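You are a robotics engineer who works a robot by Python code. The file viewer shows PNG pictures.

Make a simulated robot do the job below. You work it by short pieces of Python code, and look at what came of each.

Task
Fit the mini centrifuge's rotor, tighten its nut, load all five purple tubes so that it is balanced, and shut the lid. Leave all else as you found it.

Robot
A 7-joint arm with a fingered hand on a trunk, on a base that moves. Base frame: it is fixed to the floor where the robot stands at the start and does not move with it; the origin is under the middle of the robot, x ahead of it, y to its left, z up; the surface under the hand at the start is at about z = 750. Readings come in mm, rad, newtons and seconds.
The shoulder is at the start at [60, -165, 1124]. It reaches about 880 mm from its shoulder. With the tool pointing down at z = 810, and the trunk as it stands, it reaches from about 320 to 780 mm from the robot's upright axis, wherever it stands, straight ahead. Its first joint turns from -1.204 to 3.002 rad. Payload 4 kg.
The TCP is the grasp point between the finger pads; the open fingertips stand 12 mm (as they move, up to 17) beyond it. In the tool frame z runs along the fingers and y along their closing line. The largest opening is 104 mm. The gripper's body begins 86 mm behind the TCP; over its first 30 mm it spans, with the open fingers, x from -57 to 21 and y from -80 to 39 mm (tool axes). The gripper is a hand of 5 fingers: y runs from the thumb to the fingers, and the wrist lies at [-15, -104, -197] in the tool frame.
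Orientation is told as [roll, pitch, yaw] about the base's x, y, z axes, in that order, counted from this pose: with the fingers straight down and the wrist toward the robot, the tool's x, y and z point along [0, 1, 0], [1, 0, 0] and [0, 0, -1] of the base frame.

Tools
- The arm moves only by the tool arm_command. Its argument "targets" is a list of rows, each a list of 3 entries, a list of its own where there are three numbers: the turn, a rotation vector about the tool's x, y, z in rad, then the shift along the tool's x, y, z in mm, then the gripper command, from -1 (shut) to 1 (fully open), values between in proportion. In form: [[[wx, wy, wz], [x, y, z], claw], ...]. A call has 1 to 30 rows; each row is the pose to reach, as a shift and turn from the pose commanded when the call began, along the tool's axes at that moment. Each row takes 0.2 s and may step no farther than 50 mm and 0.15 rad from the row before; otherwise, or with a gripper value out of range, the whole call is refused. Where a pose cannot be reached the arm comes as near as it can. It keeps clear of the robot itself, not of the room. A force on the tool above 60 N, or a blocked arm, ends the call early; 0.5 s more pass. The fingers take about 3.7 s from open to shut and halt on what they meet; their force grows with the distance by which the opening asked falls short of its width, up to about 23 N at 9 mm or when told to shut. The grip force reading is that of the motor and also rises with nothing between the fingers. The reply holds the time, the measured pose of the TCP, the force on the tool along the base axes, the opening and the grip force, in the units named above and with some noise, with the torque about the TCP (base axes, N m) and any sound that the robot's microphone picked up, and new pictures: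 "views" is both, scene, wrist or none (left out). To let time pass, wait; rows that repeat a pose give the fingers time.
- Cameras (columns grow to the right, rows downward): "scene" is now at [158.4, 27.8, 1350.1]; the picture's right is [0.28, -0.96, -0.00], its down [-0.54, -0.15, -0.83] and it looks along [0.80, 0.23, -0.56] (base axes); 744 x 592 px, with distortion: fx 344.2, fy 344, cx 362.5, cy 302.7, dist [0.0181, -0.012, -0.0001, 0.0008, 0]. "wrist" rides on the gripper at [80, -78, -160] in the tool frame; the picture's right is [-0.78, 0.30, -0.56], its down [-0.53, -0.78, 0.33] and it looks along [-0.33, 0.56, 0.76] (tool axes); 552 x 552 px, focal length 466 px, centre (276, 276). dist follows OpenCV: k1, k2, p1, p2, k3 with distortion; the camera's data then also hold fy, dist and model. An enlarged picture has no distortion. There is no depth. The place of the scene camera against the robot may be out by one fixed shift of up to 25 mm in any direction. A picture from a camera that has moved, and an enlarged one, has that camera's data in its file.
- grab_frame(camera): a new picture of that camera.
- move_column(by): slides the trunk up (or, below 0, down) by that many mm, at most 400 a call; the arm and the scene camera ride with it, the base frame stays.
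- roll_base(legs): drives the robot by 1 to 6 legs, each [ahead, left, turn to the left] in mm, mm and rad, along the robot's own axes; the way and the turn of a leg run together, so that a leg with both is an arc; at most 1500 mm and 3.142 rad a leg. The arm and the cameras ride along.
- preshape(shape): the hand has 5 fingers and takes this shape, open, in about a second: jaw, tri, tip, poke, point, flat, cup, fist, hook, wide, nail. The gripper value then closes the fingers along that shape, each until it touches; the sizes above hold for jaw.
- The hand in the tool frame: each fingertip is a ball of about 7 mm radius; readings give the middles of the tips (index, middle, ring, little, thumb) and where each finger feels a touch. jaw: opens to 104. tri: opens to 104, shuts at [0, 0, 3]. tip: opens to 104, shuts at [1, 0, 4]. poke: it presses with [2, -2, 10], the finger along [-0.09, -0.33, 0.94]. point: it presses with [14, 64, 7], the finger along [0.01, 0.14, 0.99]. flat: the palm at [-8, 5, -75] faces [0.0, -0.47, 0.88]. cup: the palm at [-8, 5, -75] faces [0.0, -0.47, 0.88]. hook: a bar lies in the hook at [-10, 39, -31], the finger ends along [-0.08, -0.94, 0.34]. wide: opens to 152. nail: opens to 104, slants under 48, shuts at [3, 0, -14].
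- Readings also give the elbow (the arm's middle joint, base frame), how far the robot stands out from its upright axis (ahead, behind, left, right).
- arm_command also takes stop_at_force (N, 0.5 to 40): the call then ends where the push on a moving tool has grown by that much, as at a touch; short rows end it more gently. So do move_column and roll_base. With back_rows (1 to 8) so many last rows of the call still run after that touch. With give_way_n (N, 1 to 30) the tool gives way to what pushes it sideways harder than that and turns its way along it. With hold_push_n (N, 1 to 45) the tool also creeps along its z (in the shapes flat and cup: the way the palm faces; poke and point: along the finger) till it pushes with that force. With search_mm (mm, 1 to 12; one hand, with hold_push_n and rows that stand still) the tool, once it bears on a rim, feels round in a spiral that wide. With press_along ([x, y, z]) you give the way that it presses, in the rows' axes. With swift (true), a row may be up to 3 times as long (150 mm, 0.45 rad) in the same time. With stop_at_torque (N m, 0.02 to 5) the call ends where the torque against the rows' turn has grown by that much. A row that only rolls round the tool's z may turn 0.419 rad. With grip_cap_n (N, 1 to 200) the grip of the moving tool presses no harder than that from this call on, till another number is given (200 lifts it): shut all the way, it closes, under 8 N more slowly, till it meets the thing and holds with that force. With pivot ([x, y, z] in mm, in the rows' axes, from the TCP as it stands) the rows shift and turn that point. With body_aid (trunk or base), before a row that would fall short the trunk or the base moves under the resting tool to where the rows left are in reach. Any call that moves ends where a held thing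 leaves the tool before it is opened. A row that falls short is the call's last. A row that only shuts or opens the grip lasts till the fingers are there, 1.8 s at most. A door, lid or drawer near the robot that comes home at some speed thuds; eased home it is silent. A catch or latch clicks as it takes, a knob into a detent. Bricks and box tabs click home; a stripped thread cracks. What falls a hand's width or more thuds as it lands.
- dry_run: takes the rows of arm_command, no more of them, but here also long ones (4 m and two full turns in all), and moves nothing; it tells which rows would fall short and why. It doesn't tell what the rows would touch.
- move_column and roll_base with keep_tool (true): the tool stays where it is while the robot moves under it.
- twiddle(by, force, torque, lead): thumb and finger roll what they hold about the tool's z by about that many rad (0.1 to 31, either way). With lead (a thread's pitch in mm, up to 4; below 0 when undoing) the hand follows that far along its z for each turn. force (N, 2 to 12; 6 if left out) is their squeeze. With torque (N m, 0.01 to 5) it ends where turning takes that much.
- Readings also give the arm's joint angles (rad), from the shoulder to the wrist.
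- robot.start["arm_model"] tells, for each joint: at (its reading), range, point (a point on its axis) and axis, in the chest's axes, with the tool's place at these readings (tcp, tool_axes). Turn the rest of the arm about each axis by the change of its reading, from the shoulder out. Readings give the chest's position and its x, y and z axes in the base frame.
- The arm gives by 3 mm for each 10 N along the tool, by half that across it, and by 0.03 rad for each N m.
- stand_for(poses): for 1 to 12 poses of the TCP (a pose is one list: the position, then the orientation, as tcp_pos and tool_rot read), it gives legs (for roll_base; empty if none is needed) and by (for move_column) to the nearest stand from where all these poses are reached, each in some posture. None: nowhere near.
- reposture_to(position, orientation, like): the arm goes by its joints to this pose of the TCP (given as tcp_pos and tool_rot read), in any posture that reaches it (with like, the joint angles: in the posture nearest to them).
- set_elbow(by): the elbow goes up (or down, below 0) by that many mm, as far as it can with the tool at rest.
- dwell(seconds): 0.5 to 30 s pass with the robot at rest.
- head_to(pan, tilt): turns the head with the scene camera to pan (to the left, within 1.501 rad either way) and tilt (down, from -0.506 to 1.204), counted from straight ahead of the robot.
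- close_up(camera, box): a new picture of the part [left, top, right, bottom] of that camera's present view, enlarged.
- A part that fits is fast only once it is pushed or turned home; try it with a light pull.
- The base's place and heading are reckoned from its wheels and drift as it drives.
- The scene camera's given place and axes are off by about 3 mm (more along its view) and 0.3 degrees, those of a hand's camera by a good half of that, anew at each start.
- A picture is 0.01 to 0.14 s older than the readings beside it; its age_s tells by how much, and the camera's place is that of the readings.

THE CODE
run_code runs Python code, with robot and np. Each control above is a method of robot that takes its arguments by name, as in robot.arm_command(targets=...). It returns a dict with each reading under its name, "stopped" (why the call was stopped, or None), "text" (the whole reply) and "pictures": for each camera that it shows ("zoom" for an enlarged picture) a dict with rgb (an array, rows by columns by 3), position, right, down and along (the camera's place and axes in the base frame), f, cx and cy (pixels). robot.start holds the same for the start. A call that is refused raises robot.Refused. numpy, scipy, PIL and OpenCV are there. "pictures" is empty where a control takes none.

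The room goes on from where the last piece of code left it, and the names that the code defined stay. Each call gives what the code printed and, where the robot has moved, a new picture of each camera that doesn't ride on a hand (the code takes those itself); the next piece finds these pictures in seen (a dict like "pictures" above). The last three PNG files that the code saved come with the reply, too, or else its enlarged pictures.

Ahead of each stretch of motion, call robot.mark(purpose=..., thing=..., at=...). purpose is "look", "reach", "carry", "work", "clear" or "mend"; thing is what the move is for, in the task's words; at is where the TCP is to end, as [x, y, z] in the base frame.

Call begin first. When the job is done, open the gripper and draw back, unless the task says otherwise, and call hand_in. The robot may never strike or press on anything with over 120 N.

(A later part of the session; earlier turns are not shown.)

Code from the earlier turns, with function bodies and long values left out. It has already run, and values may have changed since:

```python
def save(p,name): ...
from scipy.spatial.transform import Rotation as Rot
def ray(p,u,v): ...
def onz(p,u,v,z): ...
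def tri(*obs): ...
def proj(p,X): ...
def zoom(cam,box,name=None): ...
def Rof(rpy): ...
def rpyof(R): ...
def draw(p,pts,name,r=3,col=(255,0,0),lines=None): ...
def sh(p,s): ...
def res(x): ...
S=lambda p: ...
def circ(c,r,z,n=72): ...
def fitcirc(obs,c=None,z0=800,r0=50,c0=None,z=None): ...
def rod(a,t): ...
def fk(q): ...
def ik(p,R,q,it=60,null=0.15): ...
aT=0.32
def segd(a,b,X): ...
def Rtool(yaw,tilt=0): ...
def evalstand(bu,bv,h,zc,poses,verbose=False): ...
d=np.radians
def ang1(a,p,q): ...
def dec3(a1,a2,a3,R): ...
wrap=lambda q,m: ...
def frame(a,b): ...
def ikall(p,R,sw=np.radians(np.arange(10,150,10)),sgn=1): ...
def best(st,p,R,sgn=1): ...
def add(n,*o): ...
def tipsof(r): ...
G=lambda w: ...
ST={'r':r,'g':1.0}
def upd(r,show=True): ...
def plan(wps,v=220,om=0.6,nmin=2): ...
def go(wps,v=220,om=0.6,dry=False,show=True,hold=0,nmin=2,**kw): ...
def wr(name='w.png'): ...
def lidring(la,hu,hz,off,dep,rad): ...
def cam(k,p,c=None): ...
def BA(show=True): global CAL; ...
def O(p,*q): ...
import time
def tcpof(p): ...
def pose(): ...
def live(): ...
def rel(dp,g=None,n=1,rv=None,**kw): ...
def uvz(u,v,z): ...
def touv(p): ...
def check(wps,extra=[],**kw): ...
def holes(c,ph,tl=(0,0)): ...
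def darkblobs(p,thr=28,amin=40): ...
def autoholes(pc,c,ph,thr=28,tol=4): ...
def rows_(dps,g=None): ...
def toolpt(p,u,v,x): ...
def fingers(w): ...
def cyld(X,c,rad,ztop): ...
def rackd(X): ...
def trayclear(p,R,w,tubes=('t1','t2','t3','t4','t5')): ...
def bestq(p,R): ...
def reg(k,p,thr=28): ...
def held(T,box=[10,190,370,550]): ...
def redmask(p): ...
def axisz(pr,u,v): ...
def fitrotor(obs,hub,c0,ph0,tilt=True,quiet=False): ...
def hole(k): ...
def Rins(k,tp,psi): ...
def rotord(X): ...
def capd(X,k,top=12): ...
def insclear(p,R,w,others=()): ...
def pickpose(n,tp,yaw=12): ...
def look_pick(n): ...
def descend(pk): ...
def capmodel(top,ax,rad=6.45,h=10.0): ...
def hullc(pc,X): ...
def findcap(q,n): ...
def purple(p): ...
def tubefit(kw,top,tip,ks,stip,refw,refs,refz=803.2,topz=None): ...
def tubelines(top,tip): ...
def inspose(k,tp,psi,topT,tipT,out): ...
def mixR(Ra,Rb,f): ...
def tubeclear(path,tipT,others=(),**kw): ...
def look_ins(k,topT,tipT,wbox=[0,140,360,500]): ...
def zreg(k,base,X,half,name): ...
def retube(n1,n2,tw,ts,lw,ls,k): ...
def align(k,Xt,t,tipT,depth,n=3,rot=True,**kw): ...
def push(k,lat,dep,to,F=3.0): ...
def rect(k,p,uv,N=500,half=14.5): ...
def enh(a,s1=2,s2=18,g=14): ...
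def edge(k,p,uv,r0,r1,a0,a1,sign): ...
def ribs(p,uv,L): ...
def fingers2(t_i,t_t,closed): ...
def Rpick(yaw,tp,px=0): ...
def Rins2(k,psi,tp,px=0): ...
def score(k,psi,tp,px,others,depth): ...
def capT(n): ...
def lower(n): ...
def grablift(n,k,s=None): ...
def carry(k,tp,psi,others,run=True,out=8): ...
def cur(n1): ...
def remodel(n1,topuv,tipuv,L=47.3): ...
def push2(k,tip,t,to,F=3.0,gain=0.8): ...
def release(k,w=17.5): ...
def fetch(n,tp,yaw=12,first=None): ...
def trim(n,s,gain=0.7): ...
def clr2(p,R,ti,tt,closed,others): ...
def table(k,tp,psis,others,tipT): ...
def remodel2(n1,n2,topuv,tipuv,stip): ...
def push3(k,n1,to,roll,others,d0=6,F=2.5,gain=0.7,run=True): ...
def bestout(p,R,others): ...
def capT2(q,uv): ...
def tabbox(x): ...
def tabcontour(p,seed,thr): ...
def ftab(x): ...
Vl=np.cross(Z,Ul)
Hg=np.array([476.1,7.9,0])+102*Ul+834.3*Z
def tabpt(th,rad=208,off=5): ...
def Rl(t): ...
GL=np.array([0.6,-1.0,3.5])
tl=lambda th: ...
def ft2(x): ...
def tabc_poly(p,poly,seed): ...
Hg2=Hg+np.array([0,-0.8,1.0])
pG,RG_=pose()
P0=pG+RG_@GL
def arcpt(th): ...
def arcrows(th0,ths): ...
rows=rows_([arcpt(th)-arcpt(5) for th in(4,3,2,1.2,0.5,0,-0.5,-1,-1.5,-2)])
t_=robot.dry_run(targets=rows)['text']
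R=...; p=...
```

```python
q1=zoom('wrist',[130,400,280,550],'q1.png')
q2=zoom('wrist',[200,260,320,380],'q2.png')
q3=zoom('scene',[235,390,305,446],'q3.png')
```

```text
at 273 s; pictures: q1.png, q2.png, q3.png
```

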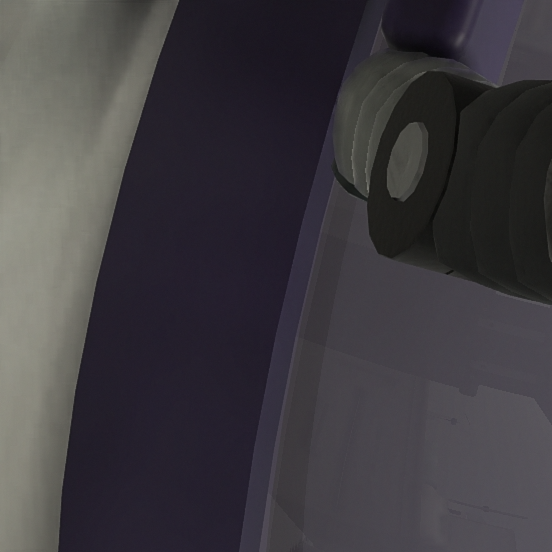

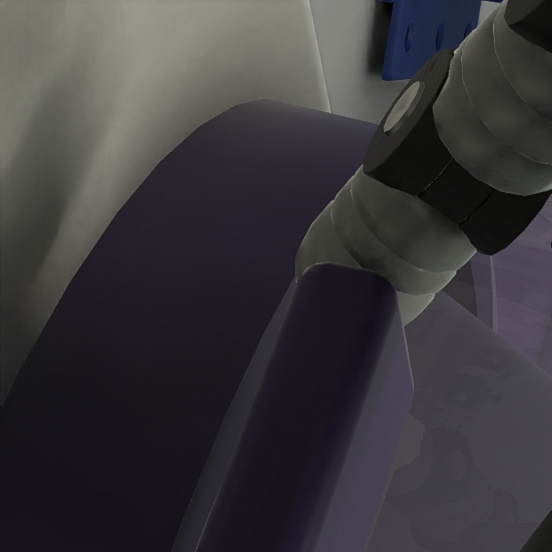

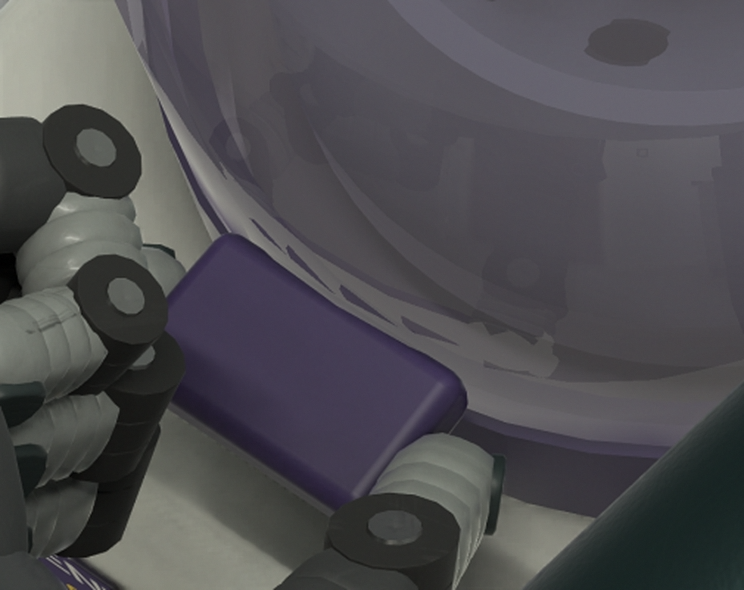

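```python
r=upd(robot.arm_command(targets=rows_([[0,0,-1.2],[0,0,-2.4],[0,0,-3.5],[0,0,-3.5],[0,0,-3.5]])));time.sleep(0.3)
p,R=live();print(p+R@GL-arcpt(0))
q4=zoom('wrist',[130,400,280,550],'q1.png');q5=zoom('scene',[235,390,305,446],'q3.png')
```

```text
stopped None t 274.2 pos [372.8, -26.9, 848.7] rot [-0.836, -0.003, 1.893] F [1.7, -0.9, 7.4] M [0.08, -0.05, -0.02] w 36.9 gf 11.7
   q [1.339, -0.068, -1.918, 2.187, -2.864, 1.908, -2.255] elb [593.0, -175.5, 1039.3] tips [[-1.3, 25.9, 4.0], [-9.0, -2.6, -58.7], [-24.9, -3.8, -64.5], [-37.2, -5.7, -70.8], [-2.4, -27.7, 3.0]]
   >> mean force: [0.78, -0.36, 6.92]
   >> touch: [[-0.8, 22.3, 3.7], -, -, -, [-2.1, -22.1, 3.1]]
   >> joints allow a turn about the tool's z of: [0.175, -0.873]
live [372.7 -26.9 849.3] [-0.8379 -0.0043  1.893 ]
[-0.52814422  1.0294103   7.1010472 ]
at 274 s; pictures: scene, q1.png, q3.png
```

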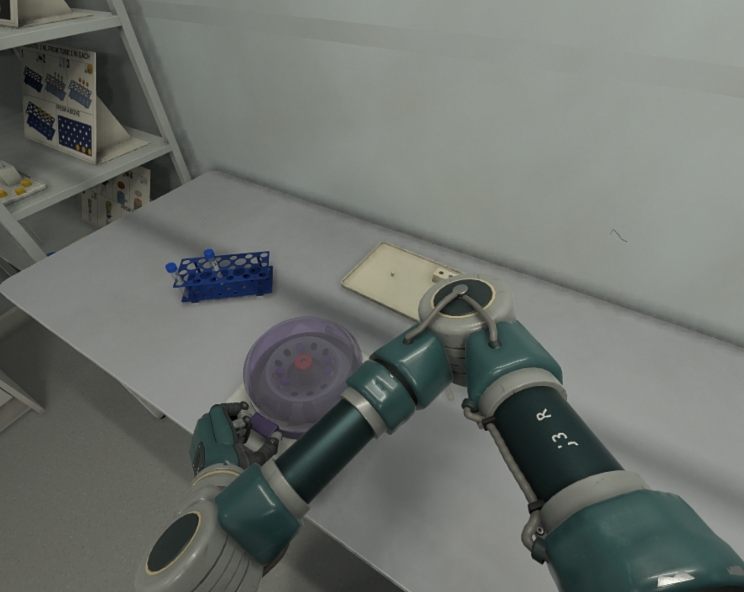

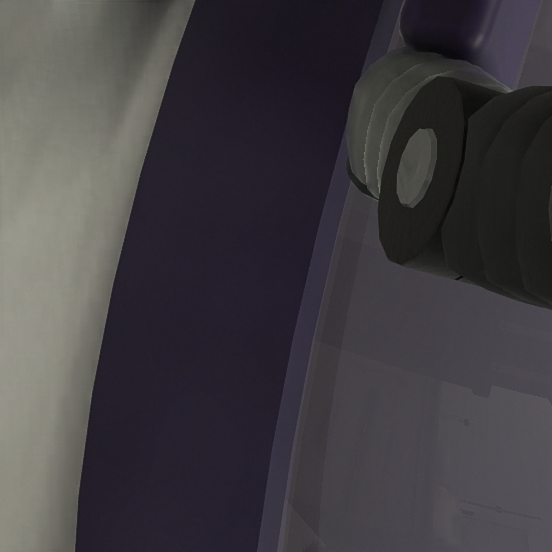

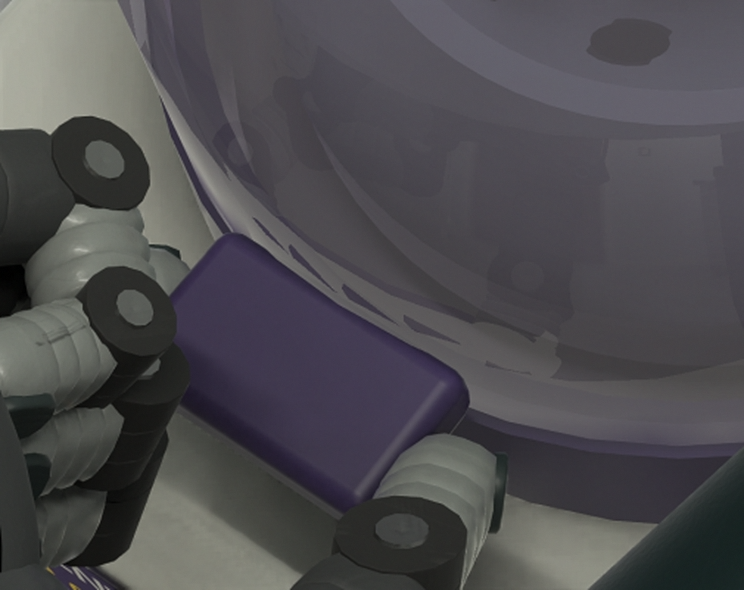

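```python
robot.mark(purpose='clear',thing='lid',at=uvz(-150,20,965).round().tolist())
r=upd(robot.arm_command(targets=[[[0,0,0],[0,0,0],G(66)]],grip_cap_n=200));ST['g']=G(66)
p,R=pose();path=[(p-30*R[:,2]+[0,0,4],R,G(80)),(uvz(-150,20,965),Rtool(aT+d(80),d(-35)),1.0)]
t_=robot.dry_run(targets=plan(path,v=110))['text'];print(t_[:200])
if t_.startswith('every'):
    r=go(path,v=110,hold=1);time.sleep(0.3)
    wr('f0.png');fz=zoom('scene',[205,295,415,465],'f1.png')
```

```text
stopped None t 276.8 pos [372.9, -26.5, 848.8] rot [-0.833, -0.002, 1.895] F [-0.8, -0.1, 0.5] M [-0.02, -0.01, 0.0] w 67.8 gf 0.0
   q [1.34, -0.07, -1.916, 2.189, -2.862, 1.909, -2.253] elb [591.7, -174.9, 1040.9] tips [[-0.3, 39.9, 4.1], [-9.1, -3.3, -47.3], [-24.9, -6.0, -56.9], [-37.6, -8.3, -63.2], [0.4, -40.8, 2.5]]
   >> mean force: [0.37, -0.09, 0.53]
   >> joints allow a turn about the tool's z of: [0.175, -0.873]
every row is in reach
fingertips at the last pose, as now bent (base frame): [[328.0, 21.0, 959.0], [312.0, -26.0, 1007.0], [321.0, -27.0, 1023.0], [327.0, -28.0, 1035.0], [339.0, -59.0, 960.0]]
stopped None t 278.8 pos [329.7, -18.3, 962.5] rot [-0.61, 0.008, 1.718] F [-0.1, -0.2, -0.1] M [0.02, -0.02, -0.02] w 92.3 gf 0.2
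   q [1.6, -0.18, -1.548, 2.128, -2.314, 1.963, -2.065] elb [563.1, -148.7, 1134.1] tips [[-0.7, 59.1, 3.0], [-8.8, -3.8, -46.9], [-24.9, -7.2, -55.8], [-37.5, -8.2, -61.9], [-0.1, -59.7, 0.9]]
   >> joints allow a turn about the tool's z of: [0.524, -0.873]
at 280 s; pictures: scene, f0.png, f1.png
```

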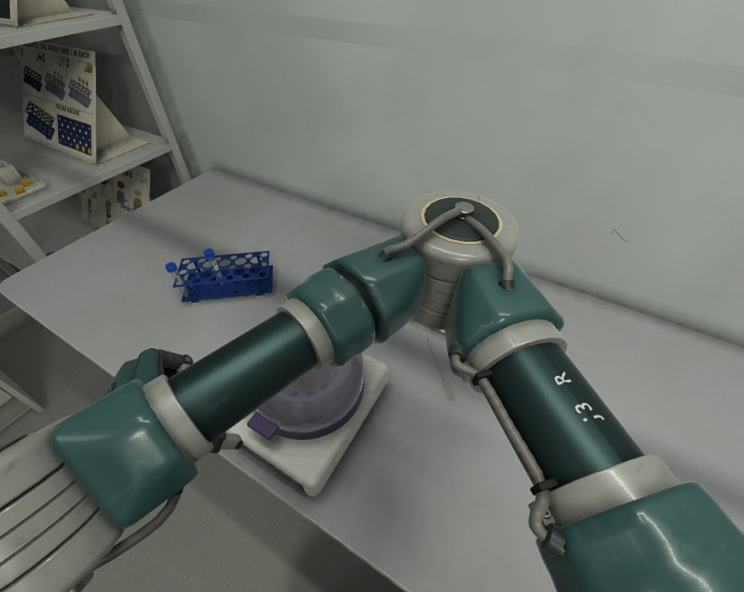

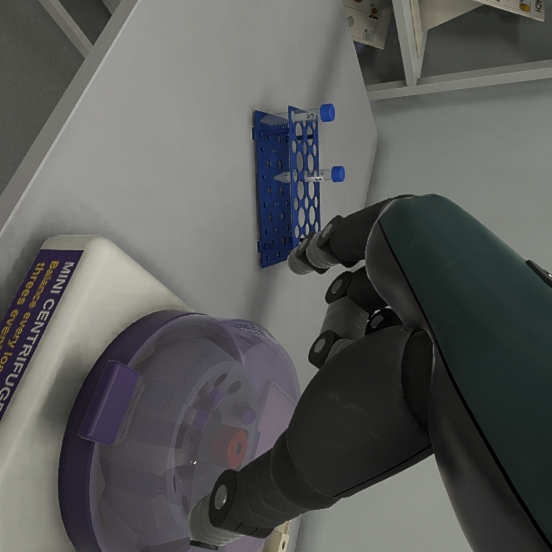

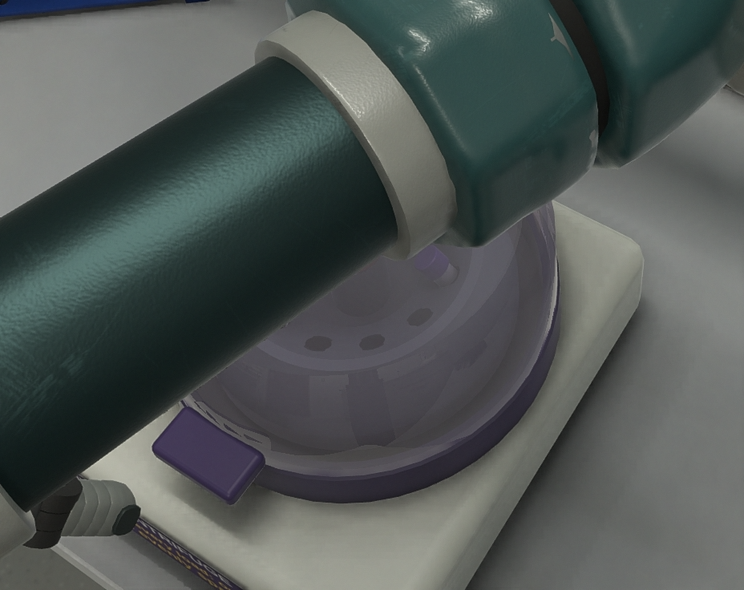

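```python
q6=zoom('scene',[235,390,305,446],'q3.png');q7=zoom('wrist',[45,290,305,550],'q1.png')
```

```text
at 282 s; pictures: q3.png, q1.png
```

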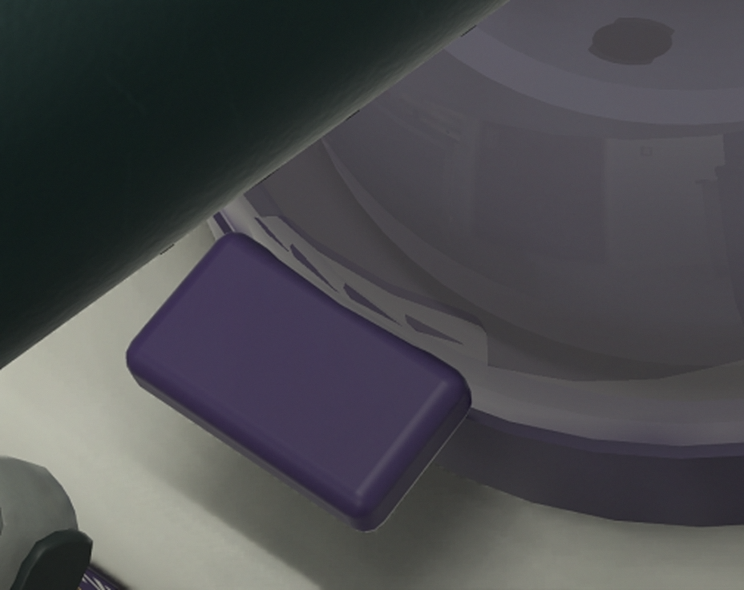

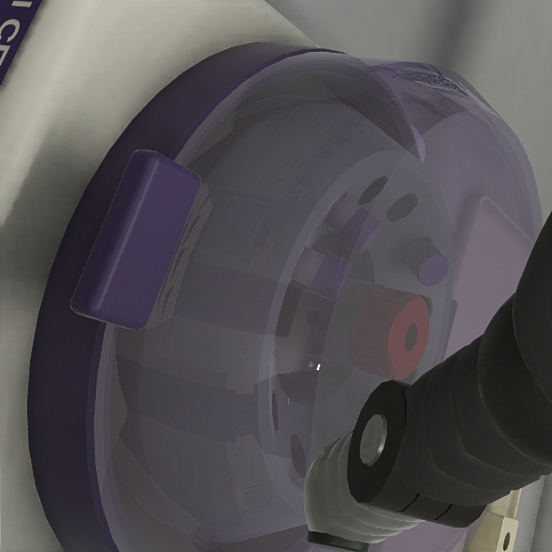

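Request:
hand_in()

```text
Handed in.
```

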